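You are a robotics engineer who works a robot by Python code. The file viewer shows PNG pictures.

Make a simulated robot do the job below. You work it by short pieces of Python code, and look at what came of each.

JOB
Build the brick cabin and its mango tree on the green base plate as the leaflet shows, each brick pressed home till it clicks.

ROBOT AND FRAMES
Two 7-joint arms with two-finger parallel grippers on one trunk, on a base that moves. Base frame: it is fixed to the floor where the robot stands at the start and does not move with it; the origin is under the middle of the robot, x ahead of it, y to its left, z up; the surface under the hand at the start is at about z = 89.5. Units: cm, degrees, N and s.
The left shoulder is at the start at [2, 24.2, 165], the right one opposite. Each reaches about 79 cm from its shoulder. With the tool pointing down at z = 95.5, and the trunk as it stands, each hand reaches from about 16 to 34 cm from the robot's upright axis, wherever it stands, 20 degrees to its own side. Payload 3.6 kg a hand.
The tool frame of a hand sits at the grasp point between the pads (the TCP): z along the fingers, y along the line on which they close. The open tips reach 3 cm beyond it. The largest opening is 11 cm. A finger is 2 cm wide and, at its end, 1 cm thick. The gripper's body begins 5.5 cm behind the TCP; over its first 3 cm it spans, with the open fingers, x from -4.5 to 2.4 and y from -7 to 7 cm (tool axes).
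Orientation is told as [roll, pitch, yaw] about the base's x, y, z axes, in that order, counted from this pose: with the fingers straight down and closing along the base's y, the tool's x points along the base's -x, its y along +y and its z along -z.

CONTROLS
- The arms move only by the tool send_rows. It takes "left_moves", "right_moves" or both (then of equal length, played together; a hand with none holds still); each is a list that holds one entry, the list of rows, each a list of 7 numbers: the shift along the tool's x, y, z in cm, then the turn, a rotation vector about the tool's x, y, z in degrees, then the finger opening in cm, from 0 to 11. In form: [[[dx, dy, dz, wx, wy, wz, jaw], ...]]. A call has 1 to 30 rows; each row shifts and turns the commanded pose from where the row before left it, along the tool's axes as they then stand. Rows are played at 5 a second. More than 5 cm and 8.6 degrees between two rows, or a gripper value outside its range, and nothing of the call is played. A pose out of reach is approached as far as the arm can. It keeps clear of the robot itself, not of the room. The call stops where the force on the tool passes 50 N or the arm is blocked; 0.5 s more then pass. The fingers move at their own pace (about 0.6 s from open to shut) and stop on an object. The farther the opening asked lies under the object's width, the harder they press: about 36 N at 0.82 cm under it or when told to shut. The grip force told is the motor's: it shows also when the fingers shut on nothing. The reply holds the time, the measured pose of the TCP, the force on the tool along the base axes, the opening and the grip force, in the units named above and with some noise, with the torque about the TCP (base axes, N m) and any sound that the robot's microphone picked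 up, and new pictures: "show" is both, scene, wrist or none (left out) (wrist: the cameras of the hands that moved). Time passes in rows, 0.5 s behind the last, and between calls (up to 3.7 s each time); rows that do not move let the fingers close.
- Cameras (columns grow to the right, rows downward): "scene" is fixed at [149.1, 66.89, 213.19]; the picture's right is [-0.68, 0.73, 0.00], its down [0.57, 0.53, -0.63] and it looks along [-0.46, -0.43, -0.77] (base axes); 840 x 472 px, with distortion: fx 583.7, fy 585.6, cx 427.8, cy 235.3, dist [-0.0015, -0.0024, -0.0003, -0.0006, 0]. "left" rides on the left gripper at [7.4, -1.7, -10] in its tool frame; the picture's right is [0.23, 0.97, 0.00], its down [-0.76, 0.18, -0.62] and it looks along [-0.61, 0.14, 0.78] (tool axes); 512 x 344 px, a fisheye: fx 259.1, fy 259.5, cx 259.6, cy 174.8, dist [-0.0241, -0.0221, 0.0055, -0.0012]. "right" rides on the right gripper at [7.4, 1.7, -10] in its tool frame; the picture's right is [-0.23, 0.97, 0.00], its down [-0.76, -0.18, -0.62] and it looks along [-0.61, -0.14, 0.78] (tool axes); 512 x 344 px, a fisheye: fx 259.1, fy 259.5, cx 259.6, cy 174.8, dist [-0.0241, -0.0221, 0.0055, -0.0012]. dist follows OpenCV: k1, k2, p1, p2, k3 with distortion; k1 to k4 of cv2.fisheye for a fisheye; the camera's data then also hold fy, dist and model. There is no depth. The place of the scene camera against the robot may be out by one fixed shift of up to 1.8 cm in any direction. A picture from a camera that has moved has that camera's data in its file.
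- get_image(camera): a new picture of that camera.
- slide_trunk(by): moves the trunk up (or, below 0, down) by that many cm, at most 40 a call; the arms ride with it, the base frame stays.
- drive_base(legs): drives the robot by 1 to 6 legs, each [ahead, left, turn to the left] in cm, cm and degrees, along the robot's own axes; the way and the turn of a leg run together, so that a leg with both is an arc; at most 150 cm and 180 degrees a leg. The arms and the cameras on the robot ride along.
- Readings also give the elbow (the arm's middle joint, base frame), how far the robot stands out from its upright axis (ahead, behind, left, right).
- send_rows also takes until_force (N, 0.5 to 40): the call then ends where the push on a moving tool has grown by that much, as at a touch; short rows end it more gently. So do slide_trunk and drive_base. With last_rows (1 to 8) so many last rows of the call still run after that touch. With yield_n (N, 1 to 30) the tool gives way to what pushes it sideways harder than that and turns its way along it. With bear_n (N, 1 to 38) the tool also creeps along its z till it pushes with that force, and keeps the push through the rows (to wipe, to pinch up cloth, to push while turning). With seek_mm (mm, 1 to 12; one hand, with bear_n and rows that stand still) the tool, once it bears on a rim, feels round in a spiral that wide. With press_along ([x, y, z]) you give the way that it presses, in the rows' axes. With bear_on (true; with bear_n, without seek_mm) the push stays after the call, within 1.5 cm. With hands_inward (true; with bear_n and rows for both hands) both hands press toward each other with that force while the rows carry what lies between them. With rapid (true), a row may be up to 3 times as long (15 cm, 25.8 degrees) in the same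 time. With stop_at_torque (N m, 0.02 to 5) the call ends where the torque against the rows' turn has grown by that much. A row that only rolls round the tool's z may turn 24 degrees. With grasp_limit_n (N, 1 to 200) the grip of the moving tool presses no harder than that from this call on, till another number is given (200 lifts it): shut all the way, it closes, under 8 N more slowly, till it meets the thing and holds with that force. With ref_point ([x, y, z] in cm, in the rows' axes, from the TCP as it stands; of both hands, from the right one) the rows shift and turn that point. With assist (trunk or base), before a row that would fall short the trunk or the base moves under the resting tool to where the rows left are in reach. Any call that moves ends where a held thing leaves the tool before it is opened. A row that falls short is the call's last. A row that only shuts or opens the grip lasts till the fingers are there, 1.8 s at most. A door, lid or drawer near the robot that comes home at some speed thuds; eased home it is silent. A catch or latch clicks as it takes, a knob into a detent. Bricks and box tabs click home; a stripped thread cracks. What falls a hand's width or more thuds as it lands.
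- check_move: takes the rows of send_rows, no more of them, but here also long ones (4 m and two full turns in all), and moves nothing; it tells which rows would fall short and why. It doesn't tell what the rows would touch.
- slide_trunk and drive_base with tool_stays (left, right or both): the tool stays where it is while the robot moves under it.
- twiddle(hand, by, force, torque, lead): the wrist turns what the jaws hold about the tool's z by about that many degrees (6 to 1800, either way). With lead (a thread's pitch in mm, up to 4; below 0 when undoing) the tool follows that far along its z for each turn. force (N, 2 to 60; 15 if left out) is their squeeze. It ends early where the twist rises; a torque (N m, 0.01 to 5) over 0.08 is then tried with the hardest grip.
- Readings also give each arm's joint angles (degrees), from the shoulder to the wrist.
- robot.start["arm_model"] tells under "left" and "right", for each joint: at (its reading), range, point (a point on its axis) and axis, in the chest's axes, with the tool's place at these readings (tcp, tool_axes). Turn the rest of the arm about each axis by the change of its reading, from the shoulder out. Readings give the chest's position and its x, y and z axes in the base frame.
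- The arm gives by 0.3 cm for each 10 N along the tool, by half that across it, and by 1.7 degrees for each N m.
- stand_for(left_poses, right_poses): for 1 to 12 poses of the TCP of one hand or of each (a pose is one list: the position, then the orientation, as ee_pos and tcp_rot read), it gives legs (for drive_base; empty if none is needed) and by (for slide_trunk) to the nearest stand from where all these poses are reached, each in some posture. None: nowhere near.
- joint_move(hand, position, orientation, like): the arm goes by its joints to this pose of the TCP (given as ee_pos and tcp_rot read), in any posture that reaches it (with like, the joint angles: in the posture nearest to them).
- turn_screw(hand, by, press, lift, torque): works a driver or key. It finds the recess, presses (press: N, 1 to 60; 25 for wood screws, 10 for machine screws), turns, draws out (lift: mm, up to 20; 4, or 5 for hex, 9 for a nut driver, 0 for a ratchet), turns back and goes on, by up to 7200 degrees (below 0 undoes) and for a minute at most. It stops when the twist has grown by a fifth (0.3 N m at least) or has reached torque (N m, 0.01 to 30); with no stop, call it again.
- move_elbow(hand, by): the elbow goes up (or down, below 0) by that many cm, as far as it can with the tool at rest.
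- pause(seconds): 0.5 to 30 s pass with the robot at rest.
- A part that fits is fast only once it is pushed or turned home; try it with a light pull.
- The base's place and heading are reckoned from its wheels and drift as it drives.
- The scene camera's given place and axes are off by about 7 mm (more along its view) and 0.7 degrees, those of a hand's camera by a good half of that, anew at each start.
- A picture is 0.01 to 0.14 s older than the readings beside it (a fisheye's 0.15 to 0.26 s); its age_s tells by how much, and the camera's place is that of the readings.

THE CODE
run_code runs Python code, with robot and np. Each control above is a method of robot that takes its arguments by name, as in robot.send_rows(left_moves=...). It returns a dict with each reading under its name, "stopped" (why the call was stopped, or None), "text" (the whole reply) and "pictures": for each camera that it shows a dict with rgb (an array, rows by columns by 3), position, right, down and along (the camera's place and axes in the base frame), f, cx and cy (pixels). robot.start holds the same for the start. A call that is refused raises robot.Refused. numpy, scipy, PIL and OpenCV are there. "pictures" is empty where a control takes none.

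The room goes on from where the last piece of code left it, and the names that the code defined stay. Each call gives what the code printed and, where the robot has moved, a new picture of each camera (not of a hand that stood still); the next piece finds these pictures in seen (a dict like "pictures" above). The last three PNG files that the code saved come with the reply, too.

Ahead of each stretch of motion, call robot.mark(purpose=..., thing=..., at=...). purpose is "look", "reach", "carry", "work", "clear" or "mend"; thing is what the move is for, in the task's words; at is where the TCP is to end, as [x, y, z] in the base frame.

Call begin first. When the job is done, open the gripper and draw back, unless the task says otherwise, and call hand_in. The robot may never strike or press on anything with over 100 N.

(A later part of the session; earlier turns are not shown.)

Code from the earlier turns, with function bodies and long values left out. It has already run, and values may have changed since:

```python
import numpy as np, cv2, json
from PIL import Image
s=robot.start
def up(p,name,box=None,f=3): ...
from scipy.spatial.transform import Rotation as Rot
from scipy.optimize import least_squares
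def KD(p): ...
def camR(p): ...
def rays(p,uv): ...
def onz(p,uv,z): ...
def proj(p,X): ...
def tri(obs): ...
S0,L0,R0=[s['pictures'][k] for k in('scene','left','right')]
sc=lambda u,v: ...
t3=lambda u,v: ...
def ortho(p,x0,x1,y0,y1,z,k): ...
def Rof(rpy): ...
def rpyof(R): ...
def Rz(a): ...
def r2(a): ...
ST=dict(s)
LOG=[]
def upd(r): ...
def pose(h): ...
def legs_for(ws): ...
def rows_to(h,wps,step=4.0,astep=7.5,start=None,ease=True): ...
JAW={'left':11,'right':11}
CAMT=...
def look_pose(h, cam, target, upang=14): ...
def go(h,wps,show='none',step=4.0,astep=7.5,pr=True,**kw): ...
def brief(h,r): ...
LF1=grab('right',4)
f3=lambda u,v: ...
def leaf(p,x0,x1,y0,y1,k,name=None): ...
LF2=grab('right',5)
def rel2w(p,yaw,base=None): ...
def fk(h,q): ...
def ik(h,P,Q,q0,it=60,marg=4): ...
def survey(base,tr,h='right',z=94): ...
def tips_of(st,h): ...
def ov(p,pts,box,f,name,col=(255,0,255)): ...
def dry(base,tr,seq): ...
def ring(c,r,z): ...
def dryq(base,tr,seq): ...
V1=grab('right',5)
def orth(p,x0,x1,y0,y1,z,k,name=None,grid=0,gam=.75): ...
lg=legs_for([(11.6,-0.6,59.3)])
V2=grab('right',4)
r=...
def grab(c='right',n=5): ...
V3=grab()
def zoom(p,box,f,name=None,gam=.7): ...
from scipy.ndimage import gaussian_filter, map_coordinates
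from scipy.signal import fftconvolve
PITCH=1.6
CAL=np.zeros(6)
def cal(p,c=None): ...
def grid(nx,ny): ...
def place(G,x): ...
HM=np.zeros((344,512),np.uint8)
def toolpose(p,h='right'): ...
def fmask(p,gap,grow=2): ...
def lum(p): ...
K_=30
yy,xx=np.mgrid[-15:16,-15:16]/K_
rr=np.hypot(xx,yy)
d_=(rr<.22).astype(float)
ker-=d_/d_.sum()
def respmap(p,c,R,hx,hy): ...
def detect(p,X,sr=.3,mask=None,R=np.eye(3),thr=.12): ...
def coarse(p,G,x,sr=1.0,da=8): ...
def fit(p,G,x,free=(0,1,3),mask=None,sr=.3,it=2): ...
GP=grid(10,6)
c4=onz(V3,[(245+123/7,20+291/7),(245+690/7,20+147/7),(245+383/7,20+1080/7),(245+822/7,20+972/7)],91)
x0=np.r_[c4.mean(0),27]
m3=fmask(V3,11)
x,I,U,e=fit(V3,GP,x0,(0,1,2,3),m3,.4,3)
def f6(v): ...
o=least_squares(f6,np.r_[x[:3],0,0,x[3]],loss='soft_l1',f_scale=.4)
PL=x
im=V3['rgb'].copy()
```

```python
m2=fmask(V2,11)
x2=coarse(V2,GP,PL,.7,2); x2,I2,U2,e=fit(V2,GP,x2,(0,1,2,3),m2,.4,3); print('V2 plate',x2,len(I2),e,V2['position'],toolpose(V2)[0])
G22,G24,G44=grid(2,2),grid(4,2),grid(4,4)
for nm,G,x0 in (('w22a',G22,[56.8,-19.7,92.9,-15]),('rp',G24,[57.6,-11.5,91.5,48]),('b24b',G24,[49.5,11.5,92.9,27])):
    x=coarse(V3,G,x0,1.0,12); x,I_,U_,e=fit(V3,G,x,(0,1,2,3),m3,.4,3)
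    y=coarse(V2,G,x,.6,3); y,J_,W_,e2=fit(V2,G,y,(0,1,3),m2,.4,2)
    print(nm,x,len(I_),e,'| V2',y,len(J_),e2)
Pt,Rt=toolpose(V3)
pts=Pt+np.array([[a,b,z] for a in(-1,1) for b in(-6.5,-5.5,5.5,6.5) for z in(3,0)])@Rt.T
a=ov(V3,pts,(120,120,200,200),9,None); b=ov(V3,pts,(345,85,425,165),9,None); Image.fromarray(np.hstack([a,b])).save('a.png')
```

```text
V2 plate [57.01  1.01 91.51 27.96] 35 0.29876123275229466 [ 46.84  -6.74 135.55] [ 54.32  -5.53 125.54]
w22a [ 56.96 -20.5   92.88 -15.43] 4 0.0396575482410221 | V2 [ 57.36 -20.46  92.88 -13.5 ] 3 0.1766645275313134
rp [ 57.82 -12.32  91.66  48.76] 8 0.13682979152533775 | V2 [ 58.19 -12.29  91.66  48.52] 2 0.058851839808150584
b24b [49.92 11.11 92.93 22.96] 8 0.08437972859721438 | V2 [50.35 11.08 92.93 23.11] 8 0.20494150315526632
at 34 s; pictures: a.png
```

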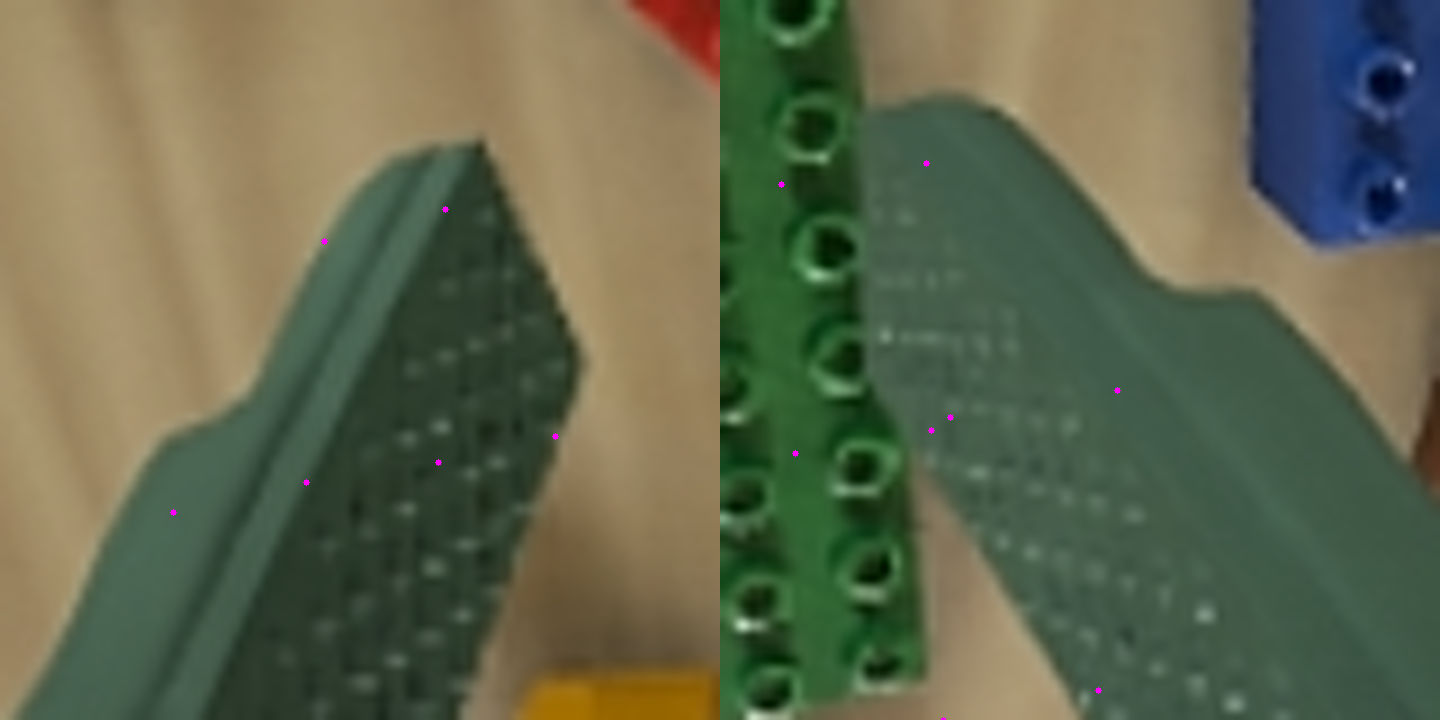

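```python
def zg(p,box,f,gam=.7,step=5):
    im=zoom(p,box,f,None,gam)
    for u in range(box[0],box[2]):
        if u%step==0: c=int((u-box[0]+.5)*f); cv2.line(im,(c,0),(c,8),(255,255,0),1); (u%10==0) and cv2.putText(im,str(u),(c-12,20),0,.4,(255,255,0),1)
    for v in range(box[1],box[3]):
        if v%step==0: c=int((v-box[1]+.5)*f); cv2.line(im,(0,c),(8,c),(255,255,0),1); (v%10==0) and cv2.putText(im,str(v),(10,c+4),0,.4,(255,255,0),1)
    return im
a=zg(LF2,(150,125,200,185),12); b=zg(LF2,(350,85,400,145),12); c=zg(V3,(150,125,200,185),12); d=zg(LF1,(350,85,400,145),12)
Image.fromarray(np.vstack([np.hstack([a,b]),np.hstack([c,d])])).save('a.png')
m1=fmask(V1,11,8)
x1=coarse(V1,GP,PL+[.3,0,0,0],.7,2); x1,I1,U1,e=fit(V1,GP,x1,(0,1,2,3),m1,.4,3); print('V1 plate',x1,len(I1),e,toolpose(V1)[0])
```

```text
V1 plate [56.9   1.51 91.5  28.08] 28 0.356561113095439 [ 48.13  -6.65 125.66]
at 34 s; pictures: a.png
```

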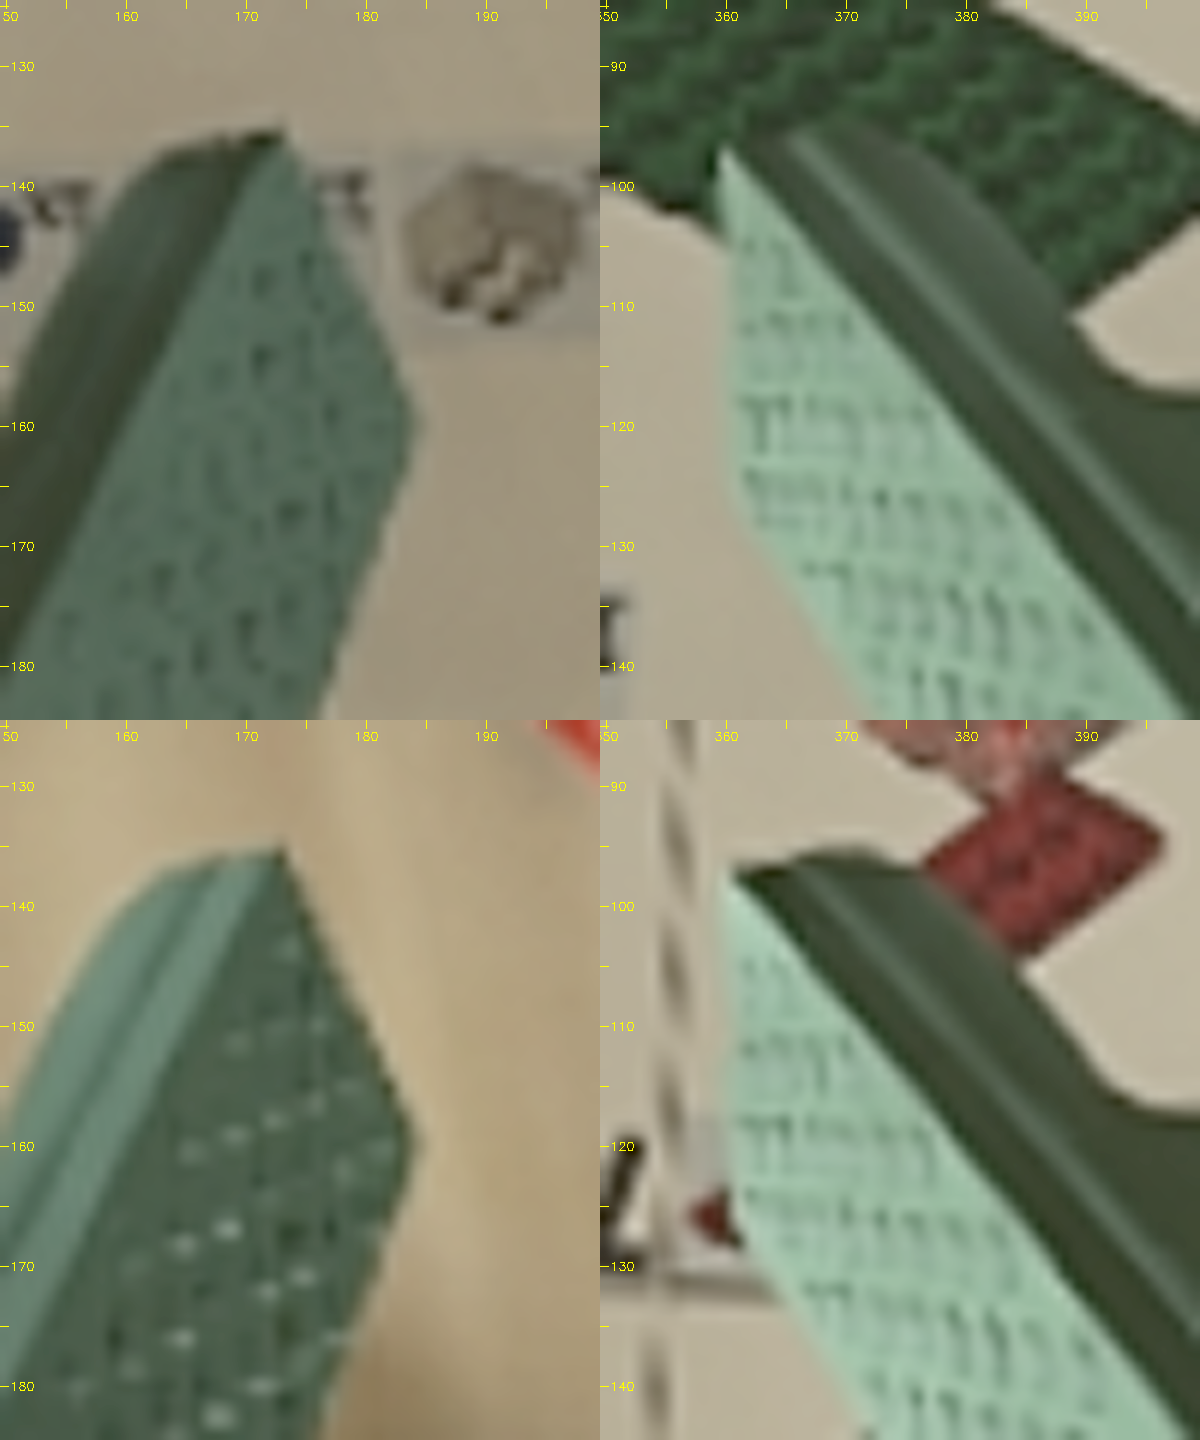

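```python
FU=np.array([(173.2,135.0),(184.8,159.8),(359.7,96.2),(360.6,126.8)])
def FX(w=1.,z=3.,g=11.): return np.array([[w,-g/2,z],[-w,-g/2,z],[w,g/2,z],[-w,g/2,z]])
def res(v):
    q=cal(V3,v[:6]); Pt,Rt=toolpose(V3)
    a=(proj(q,Pt+FX(v[10],v[11],v[12])@Rt.T)-FU).ravel()/.5
    b=(proj(q,place(GP[I],v[6:10]))-U).ravel()/.2
    return np.r_[a,b,v[:3]/.4,v[3:6]/.4,(v[10]-1)/.05,(v[11]-3)/.1,(v[12]-11)/.05]
o=least_squares(res,np.r_[np.zeros(6),PL,1,3,11]); print(o.x,o.fun[:8]*.5,np.sqrt(np.diag(np.linalg.inv(o.jac.T@o.jac))))
print('in tool axes',CAMT['right'][1]@o.x[:3])
CAL=o.x[:6].copy(); PL=o.x[6:10].copy()
m3=fmask(V3,11)
PCS={}
for nm,G,x0 in (('w22a',G22,[56.96,-20.5,92.9,-15]),('rp',G24,[57.8,-12.3,91.6,48]),('b24b',G24,[49.9,11.1,92.9,23])):
    x=coarse(V3,G,np.array(x0)+np.r_[PL[:3]-[56.62,1.02,91.58],0],.6,4); x,I_,U_,e=fit(V3,G,x,(0,1,2,3),m3,.4,3); PCS[nm]=x; print(nm,x,len(I_),e)
x1,I1,U1,e=fit(V1,GP,coarse(V1,GP,PL+[.3,.4,0,0],.7,2),(0,1,2,3),fmask(V1,11),.4,3); print('V1',x1,e)
x2,I2,U2,e=fit(V2,GP,coarse(V2,GP,PL+[.3,0,0,0],.7,2),(0,1,2,3),fmask(V2,11),.4,3); print('V2',x2,e)
```

```text
[-0.43  0.37  0.37 -0.32  0.18  0.02 57.3   0.77 91.65 27.97  0.98  3.   11.01] [-0.16 -0.4   0.19  0.5  -0.16  0.35  0.07 -0.41] [0.05 0.07 0.11 0.11 0.18 0.13 0.05 0.03 0.12 0.17 0.02 0.1  0.05]
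in tool axes [-0.41 -0.54  0.06]
w22a [ 57.68 -20.73  92.84 -15.44] 4 0.038865828729100306
rp [ 58.53 -12.56  91.67  48.73] 8 0.14257935343575495
b24b [50.58 10.81 93.01 23.22] 8 0.07230718903564924
V1 [57.67  1.33 91.66 28.18] 0.3489072781408846
V2 [57.8   0.83 91.6  28.07] 0.2975535937541532
at 34 s; pictures: none, as the robot has not moved
```

```python
HS=.4
def wire(nx,ny,h,hs=None):
    hs=HS if hs is None else hs
    a,b=nx*PITCH/2-.01,ny*PITCH/2-.01; c=[(a,b),(-a,b),(-a,-b),(a,-b)]; E=[]
    for i in range(4):
        for z in(-hs,-hs-h): E.append([(*c[i],z),(*c[(i+1)%4],z)])
        E.append([(*c[i],-hs),(*c[i],-hs-h)])
    return np.array(E)
def draw(p,items,box,f,name=None,gam=.7):
    im=zoom(p,box,f,None,gam); q=cal(p)
    for pts,col in items:
        pts=np.array(pts)
        if pts.ndim==3:
            for e in pts:
                uv=(proj(q,np.linspace(e[0],e[1],13))-box[:2]+.5)*f
                for u in uv: cv2.circle(im,tuple(np.round(u).astype(int)),1,col,-1)
        else:
            for u in (proj(q,pts)-box[:2]+.5)*f: cv2.circle(im,tuple(np.round(u).astype(int)),2,col,-1)
    if name: Image.fromarray(im).save(name)
    return im
MG,CY,YL=(255,0,255),(0,255,255),(255,255,0)
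its=[(place(wire(2,2,1.92),PCS['w22a']),MG),(place(wire(4,2,.64),PCS['rp']),CY),(place(wire(10,6,.64),PL),MG),(place(wire(4,2,1.92),PCS['b24b']),YL)]
draw(V3,its,(95,60,235,145),10,'a.png');draw(V3,its,(245,20,445,190),7,'b.png');
```

```text
at 34 s; pictures: a.png, b.png
```

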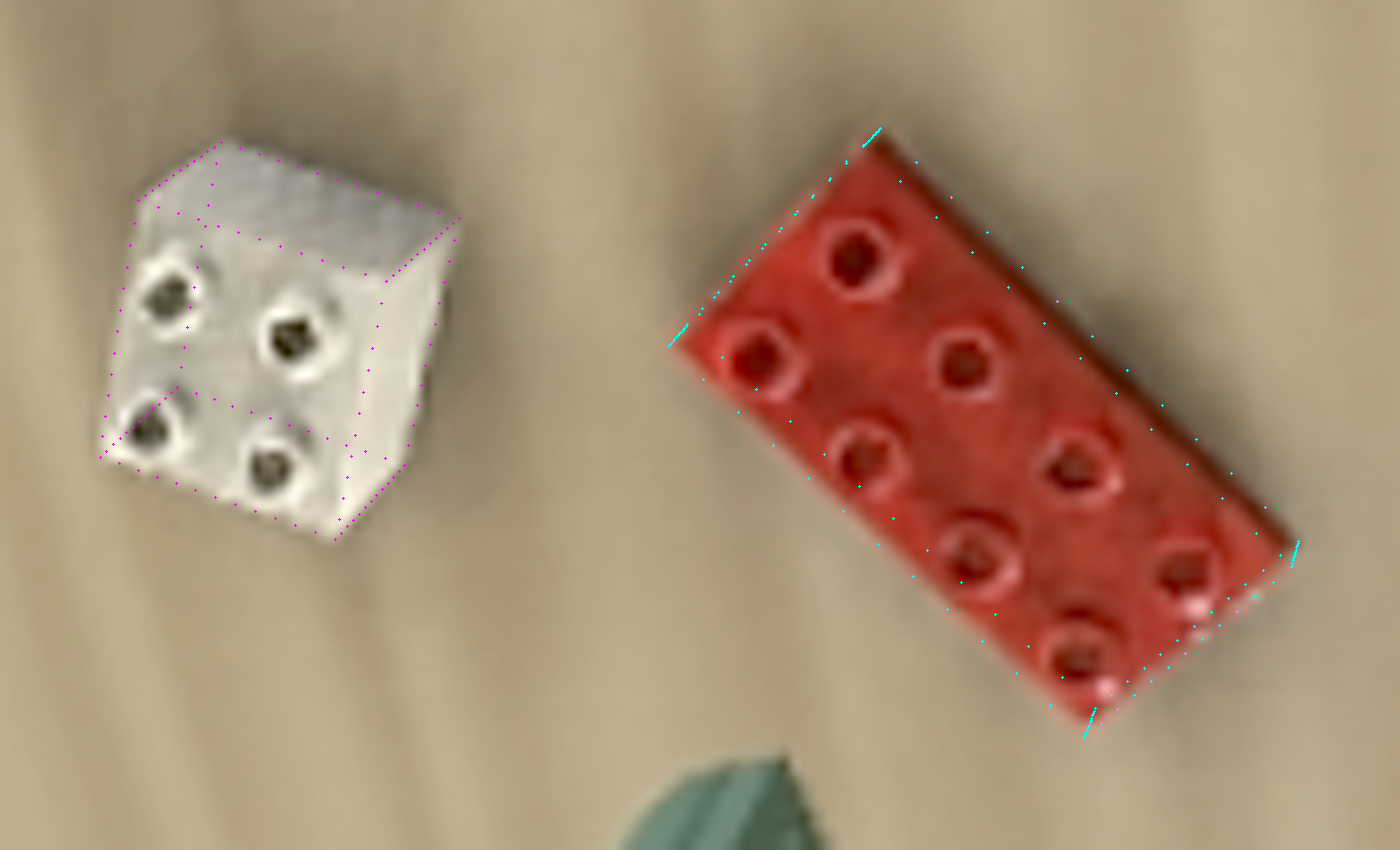

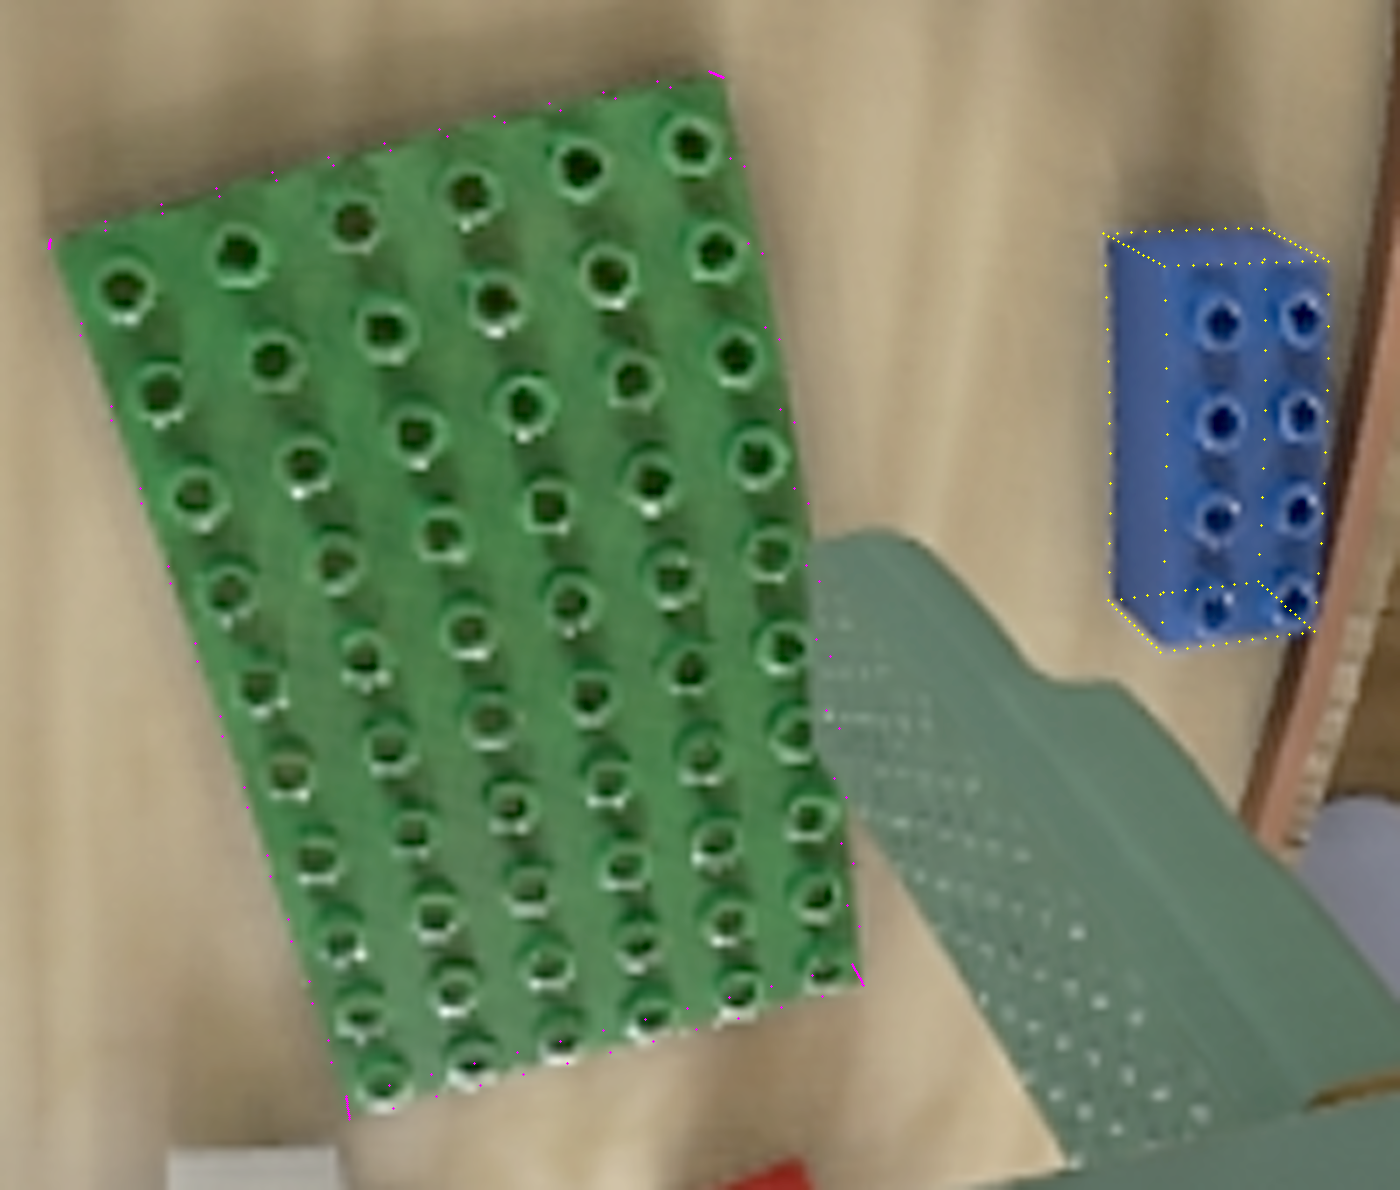

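```python
ZT=90.58; HS=.43
HM[:]=0; cv2.fillPoly(HM,[np.array([[0,270],[92,232],[250,211],[432,180],[470,172],[512,200],[512,344],[0,344]])],1)
def now():
    return toolpose(robot.get_image(camera='right')['pictures']['right'])
def yawof(R): return rpyof(R)[2]
def path(P,yaw,jaw,via=(),start=None,vmax=4.3,amax=8.,nmin=3,turn=(0,1),jaw_at=0,tilt=(0,0),rad=3.):
    """rows along a polyline with rounded corners and eased speed; yaw is unwrapped from the start yaw"""
    p0,R0_=start if start is not None else now(); e0=rpyof(R0_)
    e0[2]+=360*np.round((YAW[0]-e0[2])/360)
    pts=[np.array(p0,float)]+[np.array(v,float) for v in via]+[np.array(P,float)]
    C=[pts[0]]
    for a,b,c in zip(pts,pts[1:],pts[2:]):
        la,lc=np.linalg.norm(a-b)+1e-9,np.linalg.norm(c-b)+1e-9
        A=b+(a-b)*min(.5,rad/la); B=b+(c-b)*min(.5,rad/lc)
        C+=[(1-t)**2*A+2*t*(1-t)*b+t*t*B for t in np.linspace(0,1,9)]
    C=np.array(C+[pts[-1]]); sl=np.r_[0,np.cumsum(np.linalg.norm(np.diff(C,axis=0),axis=1)+1e-9)]
    e1=np.array([tilt[0],tilt[1],yaw],float)
    for n in range(nmin,31):
        v=np.ones(n)
        if n>=3: v[0]=.55; v[-1]=.45
        if n>=6: v[0]=.4;v[1]=.8;v[-2]=.7;v[-1]=.3
        f=np.r_[0,np.cumsum(v)/v.sum()]
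        X=np.array([np.interp(f*sl[-1],sl,C[:,k]) for k in range(3)]).T
        g=np.clip((f*sl[-1]-turn[0])/max(1e-6,sl[-1]*turn[1]-turn[0]),0,1); g[-1]=1
        Rs=[Rof(e0+(e1-e0)*t) for t in g]
        rows=[[*map(float,Rs[i].T@(X[i+1]-X[i])),*map(float,Rot.from_matrix(Rs[i].T@Rs[i+1]).as_rotvec(degrees=True)),float(jaw if f[i]*sl[-1]>=jaw_at else JAW['right'])] for i in range(n)]
        a=np.array(rows)
        if np.linalg.norm(a[:,:3],axis=1).max()<=vmax and np.linalg.norm(a[:,3:6],axis=1).max()<=amax: return rows
    raise ValueError('too long')
YAW=[22.5]
def chk(rows): return robot.check_move(right_moves=[rows])['text']
def send(rows,yaw=None,check=True,pr=True,**kw):
    if check:
        t=chk(rows)
        if not t.startswith('every'): raise RuntimeError(t)
    r=upd(robot.send_rows(right_moves=[rows],**kw)); JAW['right']=rows[-1][6]
    if yaw is not None: YAW[0]=yaw
    if pr: brief('right',r)
    return r
def still(n,jaw=None): return [[0,0,0,0,0,0,float(JAW['right'] if jaw is None else jaw)] for i in range(n)]
def site(X,Y,dz=0): return place(np.array([[(X-5)*PITCH,(Y-3)*PITCH,dz]]),PL)[0]
x=PCS['w22a']
for yw in (-15.4,74.6):
    a=path([x[0],x[1],97.5],yw,5.5); st=(np.r_[x[:2],97.5],Rof([0,0,yw]))
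    b=path([x[0],x[1],94.3],yw,5.5,start=st); st=(np.r_[x[:2],94.3],Rof([0,0,yw]))
    t=site(3,2); c=path([t[0],t[1],95],28,0,via=[[x[0],x[1],98],[t[0],t[1],98]],start=st)
    print(yw,len(a),len(b),len(c),chk(a+b+c))
```

```text
-15.4 7 3 8 every row is in reach
74.6 9 3 8 every row is in reach
at 34 s; pictures: scene
```

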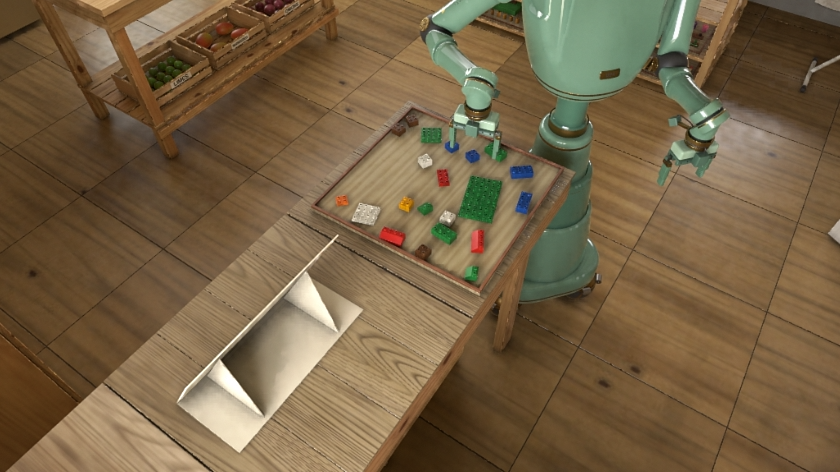

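```python
x=PCS['w22a']
robot.mark(purpose='reach',thing='the white 2x2 brick (step 2)',at=[x[0],x[1],94.3])
r=send(path([x[0],x[1],97.3],-15.4,5.2,via=[[x[0]-.3,x[1]+2,100]]),yaw=-15.4,show='wrist')
Va=grab(n=3); print(toolpose(r['pictures']['right'])[0],toolpose(Va)[0],rpyof(toolpose(Va)[1]))
```

```text
t 35.8 pos [57.53, -20.84, 97.14] rot [0.1, 0.2, -15.6] F [0.2, -0.3, -0.2] M [-0.01, -0.02, 0.02] gap 5.2 grip 0.1 elb [32.38, -33.15, 122.84] stop None {"right joints allow a turn about the tool's z of": [110.0, -260.0]}
[ 57.79 -20.76  97.19] [ 57.79 -20.76  97.19] [  0.08   0.19 -15.6 ]
at 36 s; pictures: scene, right
```

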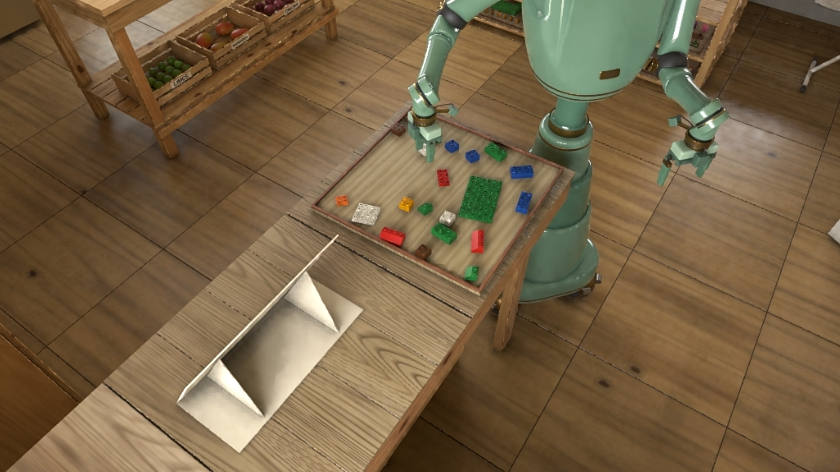

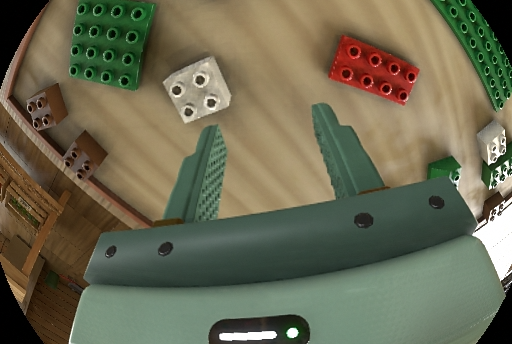

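```python
print(r['text'])
Va=grab(n=4)
its=[(place(wire(2,2,1.92),PCS['w22a']),MG),(place(wire(4,2,.64),PCS['rp']),CY),(place(wire(10,6,.64),PL),MG)]
draw(Va,its,(0,0,512,240),3,'a.png')
a=zoom(S0,(385,110,485,200),7);b=zoom(seen['scene'],(385,110,485,200),7);Image.fromarray(np.hstack([a,b])).save('b.png')
print(onz(cal(Va),[(196,93)],92.9))
```

```text
clock: 35.8
left_ee_pos: [19.26, 39.67, 100.78]
left_tcp_rot: [0.0, 0.0, 59.2]
left_force: [0.8, -0.5, 0.1]
left_moment: [-0.02, -0.03, 0.0]
left_finger_gap: 11.01
left_grip_force: 0.0
left_joint angles: [11.6, -3.9, -14.4, 94.0, 48.3, -133.5, 64.0]
left_elbow: [-0.98, 19.53, 115.01]
right_ee_pos: [57.53, -20.84, 97.14]
right_tcp_rot: [0.1, 0.2, -15.6]
right_force: [0.2, -0.3, -0.2]
right_moment: [-0.01, -0.02, 0.02]
right_finger_gap: 5.2
right_grip_force: 0.1
right_joint angles: [-45.5, 16.3, 40.0, 110.9, 68.0, -96.8, 75.3]
right_elbow: [32.38, -33.15, 122.84]
right joints allow a turn about the tool's z of: [110.0, -260.0]
trunk travel left (down, up): [-56.3, 20.0]
robot x, y, heading: [11.55, -1.29, 59.5]
stands out: [44.4, 31.7, 29.8, 55.4]
chest position: [11.78, -0.5, 144.94]
chest axes: [[0.512, 0.8589, -0.0123], [-0.8589, 0.5121, 0.0002], [0.0065, 0.0105, 0.9999]]
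[[ 54.22 -23.56  92.9 ]]
at 36 s; pictures: a.png, b.png
```

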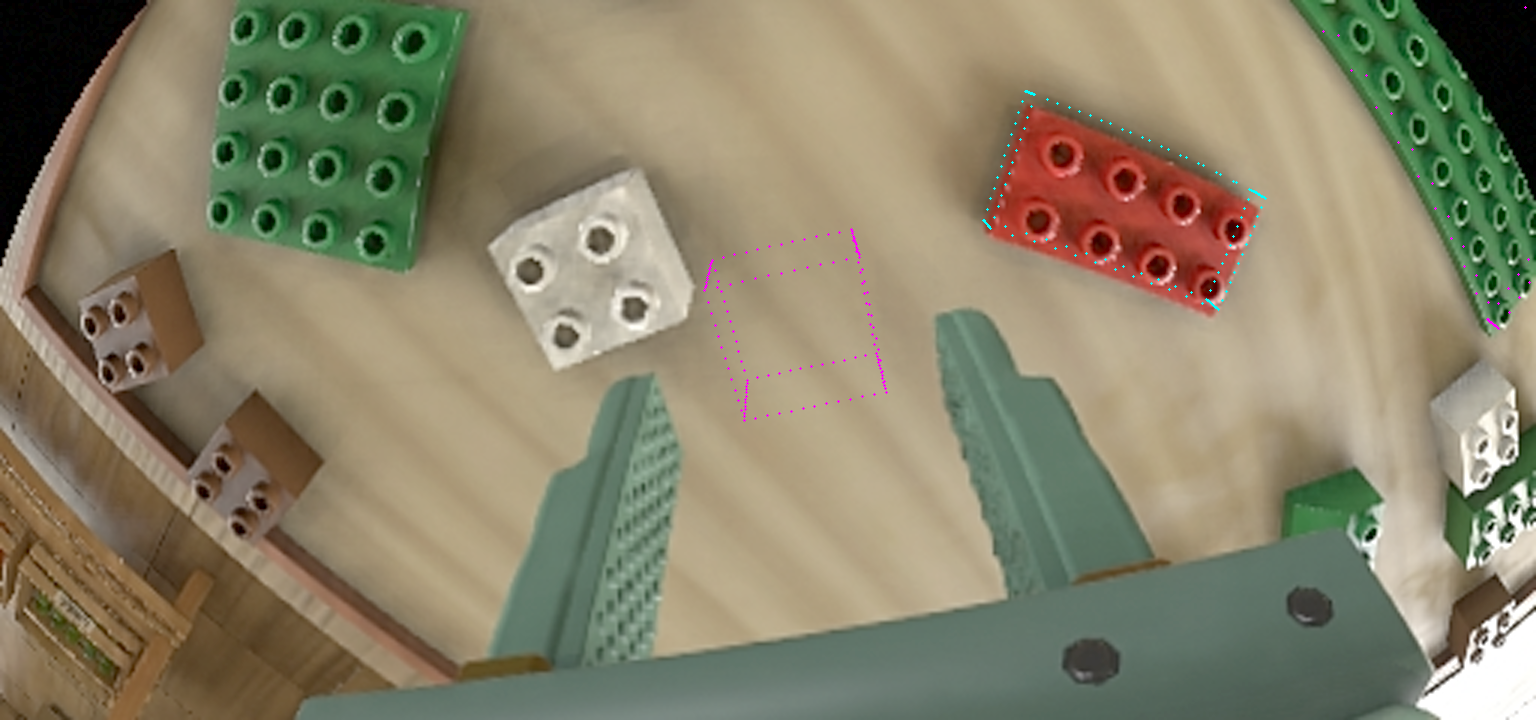

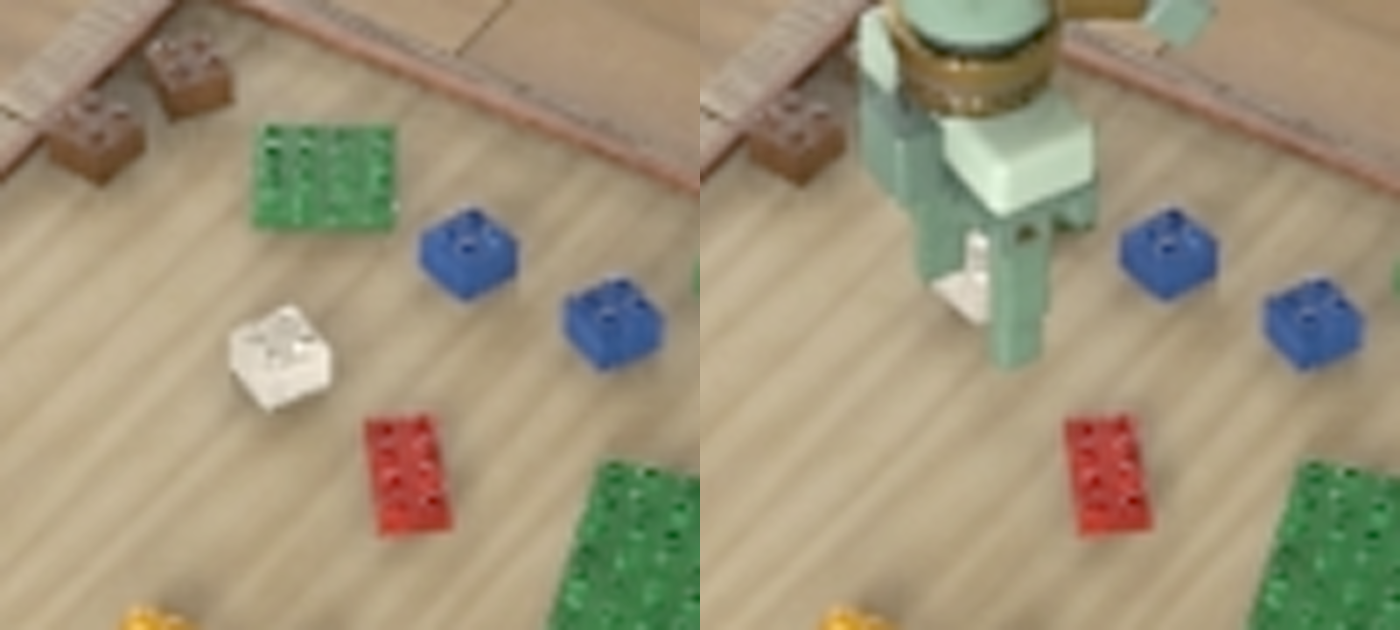

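```python
for e in [s]+LOG:
    if 'right' in e['pictures']:
        p=e['pictures']['right']; R=Rof(e['right_tcp_rot']); print(R.T@(p['position']-e['right_ee_pos']),Rot.from_matrix((R.T@camR(p))@CAMT['right'][1].T).as_rotvec(degrees=True))
print(toolpose(Va)[0],rpyof(toolpose(Va)[1]),toolpose(seen['right'])[0])
ma=fmask(Va,5.2)
for nm,G,x0 in (('w22a',G22,[54.22,-23.56,92.9,-3]),('rp',G24,PCS['rp']),('g44',G44,[47.3,-27.5,91.65,45]),('PL',GP,PL)):
    x=coarse(Va,G,x0,1.0 if nm!='PL' else .5,20 if nm=='w22a' else 6); x,I_,U_,e=fit(Va,G,x,(0,1,2,3),ma,.4,3); print(nm,x,len(I_),e)
```

```text
[ 7.26  1.76 -9.94] [-0.07  0.11 -0.01]
[  7.17   1.86 -10.05] [ 0.02 -0.01 -0.  ]
[ 57.79 -20.76  97.19] [  0.08   0.19 -15.6 ] [ 57.79 -20.76  97.19]
w22a [ 54.32 -23.81  92.9   -8.48] 4 0.07212398353047018
rp [ 58.81 -12.68  91.53  48.31] 8 0.10427242203665549
g44 [ 47.45 -27.67  91.52  41.04] 16 0.11803343311545446
PL [57.76  0.63 91.53 27.32] 16 0.17455607447572882
at 36 s; pictures: none, as the robot has not moved
```

```python
CAMT['right']=(np.array([7.2,1.8,-10.03]),CAMT['right'][1])
TYP=dict(PL=(GP,.64),w22a=(G22,1.92),w22b=(G22,1.92),b22a=(G22,1.92),b22b=(G22,1.92),brA=(G22,1.92),brB=(G22,1.92),brC=(G22,1.92),ye=(G22,1.92),
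 b24a=(G24,1.92),b24b=(G24,1.92),g24a=(G24,1.92),g24b=(G24,1.92),rp=(G24,.64),g44=(G44,.64),w44=(G44,.64),org=(G22,.64))
OBS=[]  # (view, name, idx, uv)
def addobs(p,nm,x0,mask,sr=.6,da=4,key=None):
    G=TYP[nm][0]; x=coarse(p,G,x0,sr,da); x,I_,U_,e=fit(p,G,x,(0,1,3),mask,.35,2); OBS.append((p,nm,I_,U_,x)); return x,len(I_),e
for nm,x0 in(('PL',PL),('rp',PCS['rp']),('b24b',PCS['b24b']),('g44',[47.3,-27.6,91.6,41])): print(nm,addobs(V3,nm,x0,m3))
for nm,x0 in(('PL',[57.7,.63,91.55,27.5]),('rp',[58.8,-12.7,91.55,48.3]),('g44',[47.45,-27.67,91.55,41])): print(nm,addobs(Va,nm,x0,ma))
def ba(OBS,sp=.05,sa=.1,pr=True):
    views=[];names=[]
    for o in OBS:
        if not any(o[0] is v for v in views): views.append(o[0])
        if o[1] not in names: names.append(o[1])
    vi=[[k for k,v in enumerate(views) if v is o[0]][0] for o in OBS]
    x0=np.r_[CAL,ZT,1,3,11,np.concatenate([[o[4][[0,1,3]] for o in OBS if o[1]==n][-1] for n in names]),np.zeros(6*len(views))]
    k=10+3*len(names); Pt,Rt=toolpose(V3)
    def res(v):
        out=[(proj(cal(V3,v[:6]),Pt+FX(*v[7:10])@Rt.T)-FU).ravel()/.5,v[:3]/.4,v[3:6]/.4,[(v[7]-1)/.05,(v[8]-3)/.1,(v[9]-11)/.05]]
        E=v[k:].reshape(-1,6); out.append((E/np.r_[[sp]*3,[sa]*3]).ravel())
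        qs=[cal(p,v[:6]+E[i]) for i,p in enumerate(views)]
        for o,i in zip(OBS,vi):
            a=v[10+3*names.index(o[1]):][:3]; G,h=TYP[o[1]]
            out.append((proj(qs[i],place(G[o[2]],[a[0],a[1],v[6]+h+HS,a[2]]))-o[3]).ravel()/.2)
        return np.concatenate(out)
    o=least_squares(res,x0,loss='soft_l1',f_scale=2); v=o.x; sd=np.sqrt(np.diag(np.linalg.inv(o.jac.T@o.jac)))
    if pr: print('CAL',v[:6],'sd',sd[:6],'ZT',v[6:10],'fing',o.fun[:8]*.5,'rms',np.sqrt(np.mean(o.fun[17:]**2))*.2); print(v[k:].reshape(-1,6))
    return v[:6],v[6],{n:np.array([v[10+3*i],v[11+3*i],v[6]+TYP[n][1]+HS,v[12+3*i]]) for i,n in enumerate(names)}
CAL,ZT,pc=ba(OBS); print(pc); PL=pc['PL']; PCS.update(pc)
x,I_,U_,e=fit(Va,G22,[54.3,-23.8,ZT+1.92+HS,-8.5],(0,1,3),ma); print(x,e); PCS['w22a']=x
```

```text
PL (array([57.3 ,  0.77, 91.65, 27.98]), 56, 0.11972199808270147)
rp (array([ 58.53, -12.56,  91.67,  48.73]), 8, 0.1425790540015721)
b24b (array([50.58, 10.81, 93.01, 23.22]), 8, 0.07230891297481053)
g44 (array([ 47.38, -27.72,  91.6 ,  41.91]), 10, 0.055764656682330965)
PL (array([57.75,  0.61, 91.55, 27.34]), 16, 0.1792156190216837)
rp (array([ 58.81, -12.68,  91.55,  48.31]), 8, 0.10579613914480485)
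g44 (array([ 47.46, -27.65,  91.55,  41.04]), 16, 0.1251377971532495)
CAL [-0.64  0.26  0.32 -0.18  0.4  -0.09] sd [0.05 0.07 0.11 0.11 0.16 0.14] ZT [90.48  0.97  2.99 10.99] fing [-0.17 -0.73  0.08  0.29  0.02  0.5   0.13 -0.25] rms 0.14669697200854234
[[ 0.03  0.01  0.09 -0.07 -0.2   0.19]
 [-0.06  0.01 -0.06  0.03  0.25 -0.43]]
{'PL': array([57.25,  0.6 , 91.55, 27.92]), 'rp': array([ 58.46, -12.72,  91.55,  48.9 ]), 'b24b': array([50.55, 10.72, 92.83, 23.12]), 'g44': array([ 47.29, -27.84,  91.55,  41.81])}
[ 54.12 -23.89  92.83  -8.26] 0.06601694877337844
at 36 s; pictures: none, as the robot has not moved
```

```python
def inhand(p,nm,x0,gap,free=(0,1,2,3),sr=.5):
    G=TYP[nm][0]; m=fmask(p,gap,0)
    x=coarse(p,G,x0,sr,5); x,I_,U_,e=fit(p,G,x,free,None,.3,2)
    P,R=toolpose(p); d=R.T@(x[:3]-P); dy=(x[3]-yawof(R)+45)%90-45
    return x,d,dy,len(I_),e
robot.mark(purpose='reach',thing='the white 2x2 brick (step 2)',at=[x[0],x[1],ZT+3.75])
r=send(path([x[0],x[1],ZT+3.75],x[3],5.2,via=[[x[0],x[1],97.1]],vmax=2.2,rad=1.2,turn=(0,.6)),yaw=x[3])
Vb=grab(n=3); print(inhand(Vb,'w22a',x,5.2))
```

```text
t 37.3 pos [54.28, -23.83, 94.14] rot [-0.2, -0.3, -8.3] F [0.3, -0.8, -0.4] M [0.01, -0.02, -0.03] gap 5.2 grip 0.1 elb [29.12, -33.83, 123.77] stop None {"right joints allow a turn about the tool's z of": [110.0, -250.0]}
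(array([ 53.62, -24.32,  92.62,  -6.45]), array([ 0.46, -0.47,  1.45]), np.float64(1.8136067398090603), 4, 0.17569674326566737)
at 37 s; pictures: scene, right
```

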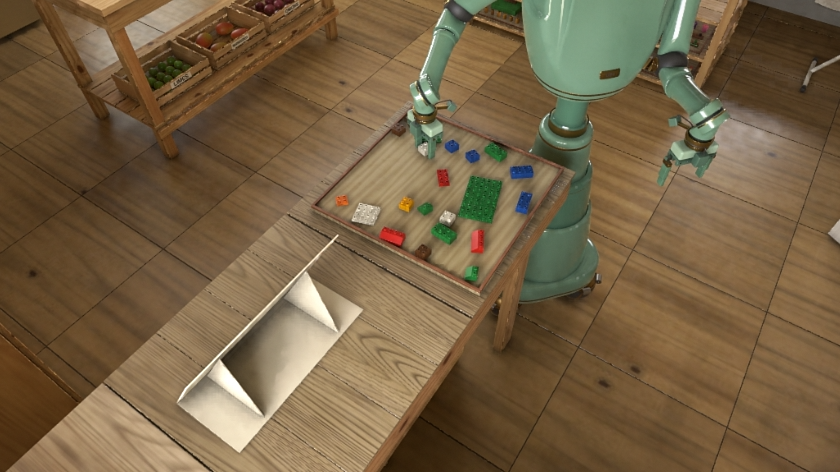

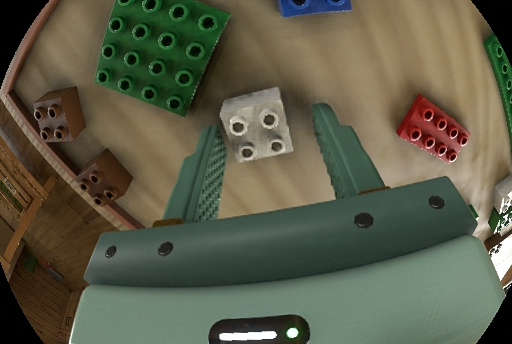

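```python
Vc=grab(n=4); print(toolpose(Vb)[0],toolpose(Vc)[0],rpyof(toolpose(Vc)[1]))
mc=fmask(Vc,5.2)
for V in (Va,Vb,Vc):
  for nm,x0 in (('w22a',[53.7,-24.2,92.8,-7]),('rp',PCS['rp']),('g44',PCS['g44'])):
    G=TYP[nm][0]; x=coarse(V,G,x0,.8,4); x,I_,U_,e=fit(V,G,x,(0,1,2,3),None,.35,3); print(nm,x,len(I_),round(e,2))
x,d,dy,n,e=inhand(Vc,'w22a',[53.7,-24.2,92.8,-7],5.2); print(x,d,dy)
Pt,Rt=toolpose(Vc)
draw(Vc,[(place(wire(2,2,1.92),x),MG),(Pt+FX(1,3,5.2)@Rt.T,YL),(place(G22,x),CY)],(180,70,360,190),7,'a.png');
```

```text
[ 54.14 -23.91  94.07] [ 54.14 -23.91  94.07] [-0.16 -0.21 -8.26]
w22a [ 54.12 -23.88  92.84  -8.26] 4 0.07
rp [ 58.57 -12.73  91.51  48.51] 8 0.1
g44 [ 47.26 -27.77  91.45  41.3 ] 16 0.1
w22a [ 53.62 -24.32  92.62  -6.45] 4 0.18
rp [ 58.36 -12.67  91.42  49.08] 8 0.05
g44 [ 47.26 -27.83  91.32  41.99] 14 0.12
w22a [ 53.62 -24.32  92.62  -6.45] 4 0.18
rp [ 58.36 -12.67  91.42  49.08] 8 0.05
g44 [ 47.26 -27.83  91.32  41.99] 14 0.12
[ 53.62 -24.32  92.62  -6.45] [ 0.46 -0.47  1.45] 1.8083543614938336
at 37 s; pictures: a.png
```

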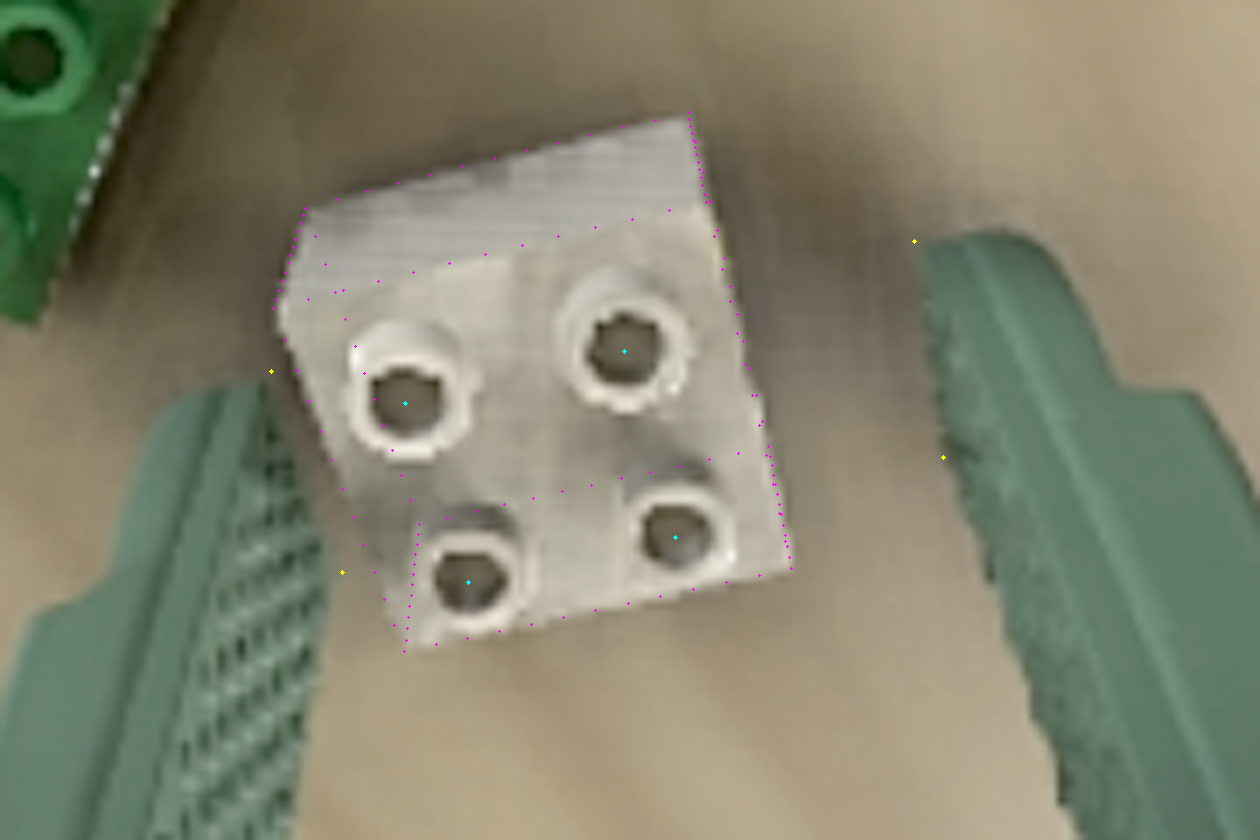

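```python
P,R=now()
robot.mark(purpose='reach',thing='the white 2x2 brick (step 2)',at=[x[0],x[1],P[2]])
rows=path([x[0],x[1],P[2]],x[3],5.2,nmin=2)+still(1,0)
r=send(rows,yaw=x[3])
Vg=grab(n=3); print(inhand(Vg,'w22a',x,3.2))
```

```text
t 38.9 pos [53.64, -24.25, 94.09] rot [-0.1, 0.0, -6.5] F [-1.2, -0.4, -1.0] M [0.01, 0.0, 0.0] gap 3.06 grip 36.1 elb [28.67, -33.83, 124.35] stop None {"right joints allow a turn about the tool's z of": [120.0, -240.0]}
(array([ 53.67, -24.37,  92.87,  -5.88]), array([ 0.02, -0.04,  1.32]), np.float64(0.5570594835614244), 4, 0.2628831157030464)
at 39 s; pictures: scene, right
```

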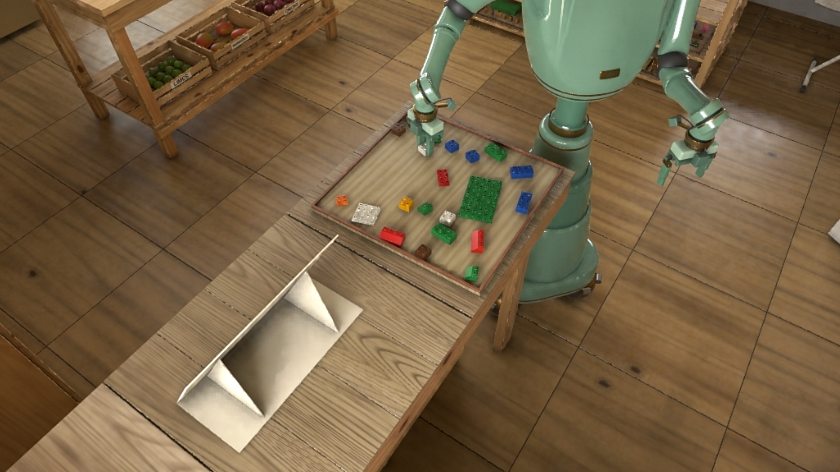

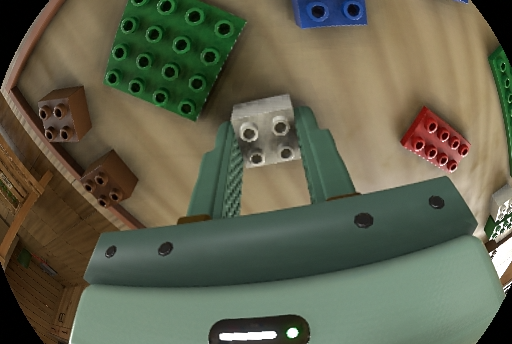

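```python
ker=((rr>.31)&(rr<.45)).astype(float); ker/=ker.sum(); d_=(rr<.27).astype(float); ker-=d_/d_.sum()
print(inhand(Vg,'w22a',x,3.2))
dH=np.array([0,0,1.35])
t=site(3,2,1.92); P,R=now()
robot.mark(purpose='carry',thing='the white 2x2 brick (step 2)',at=(t+[0,0,1.35]).tolist())
hov=t+[0,0,1.35+1.6]
r=send(path(hov,PL[3],0,via=[[P[0],P[1],98.3],[t[0],t[1],98.3]],turn=(2,.9),rad=2.5)+still(1),yaw=PL[3])
Vh=grab(n=4); P,R=toolpose(Vh)
xh,d,dy,n,e=inhand(Vh,'w22a',np.r_[P+R@dH,yawof(R)],3.2); print(xh,d,dy,n,e)
def boxmask(p,x,nx,ny,h,m=None,grow=2):
    m=np.zeros((344,512),np.uint8) if m is None else m.copy()
    w=wire(nx,ny,h).reshape(-1,3); w=np.vstack([w,w*[.85,.85,0]]); k=np.zeros_like(m)
    cv2.fillConvexPoly(k,cv2.convexHull(np.round(proj(cal(p),place(w,x))).astype(np.int32)),1)
    return m|cv2.dilate(k,np.ones((2*grow+1,2*grow+1),np.uint8))
mh=boxmask(Vh,xh,2,2,1.92,fmask(Vh,3.2,4))
xp,I_,U_,e=fit(Vh,GP,coarse(Vh,GP,PL,.5,2),(0,1,2,3),mh,.35,2); print('plate',xp,len(I_),e,'was',PL)
draw(Vh,[(place(wire(2,2,1.92),xh),MG),(place(GP[I_],xp),YL),(place(G22,xh),CY),(place(wire(10,6,.64),xp),MG)],(140,0,440,210),5,'a.png');
```

```text
(array([ 53.69, -24.36,  92.85,  -5.83]), array([ 0.01, -0.03,  1.34]), np.float64(0.6091827576549065), 4, 0.18307813649326768)
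t 41.1 pos [55.08, -2.22, 96.51] rot [0.3, 0.1, 28.2] F [-0.7, 0.1, 0.1] M [-0.02, -0.03, 0.01] gap 3.06 grip 36.3 elb [39.38, -26.33, 118.41] stop None {"right joints allow a turn about the tool's z of": [90.0, -260.0]}
[55.15 -2.49 95.16 28.28] [ 0.02 -0.04  1.33] 0.07676892301493865 4 0.12877830183121655
plate [57.36  0.62 91.04 28.28] 24 0.17388455275196688 was [57.25  0.6  91.55 27.92]
at 41 s; pictures: scene, right, a.png
```

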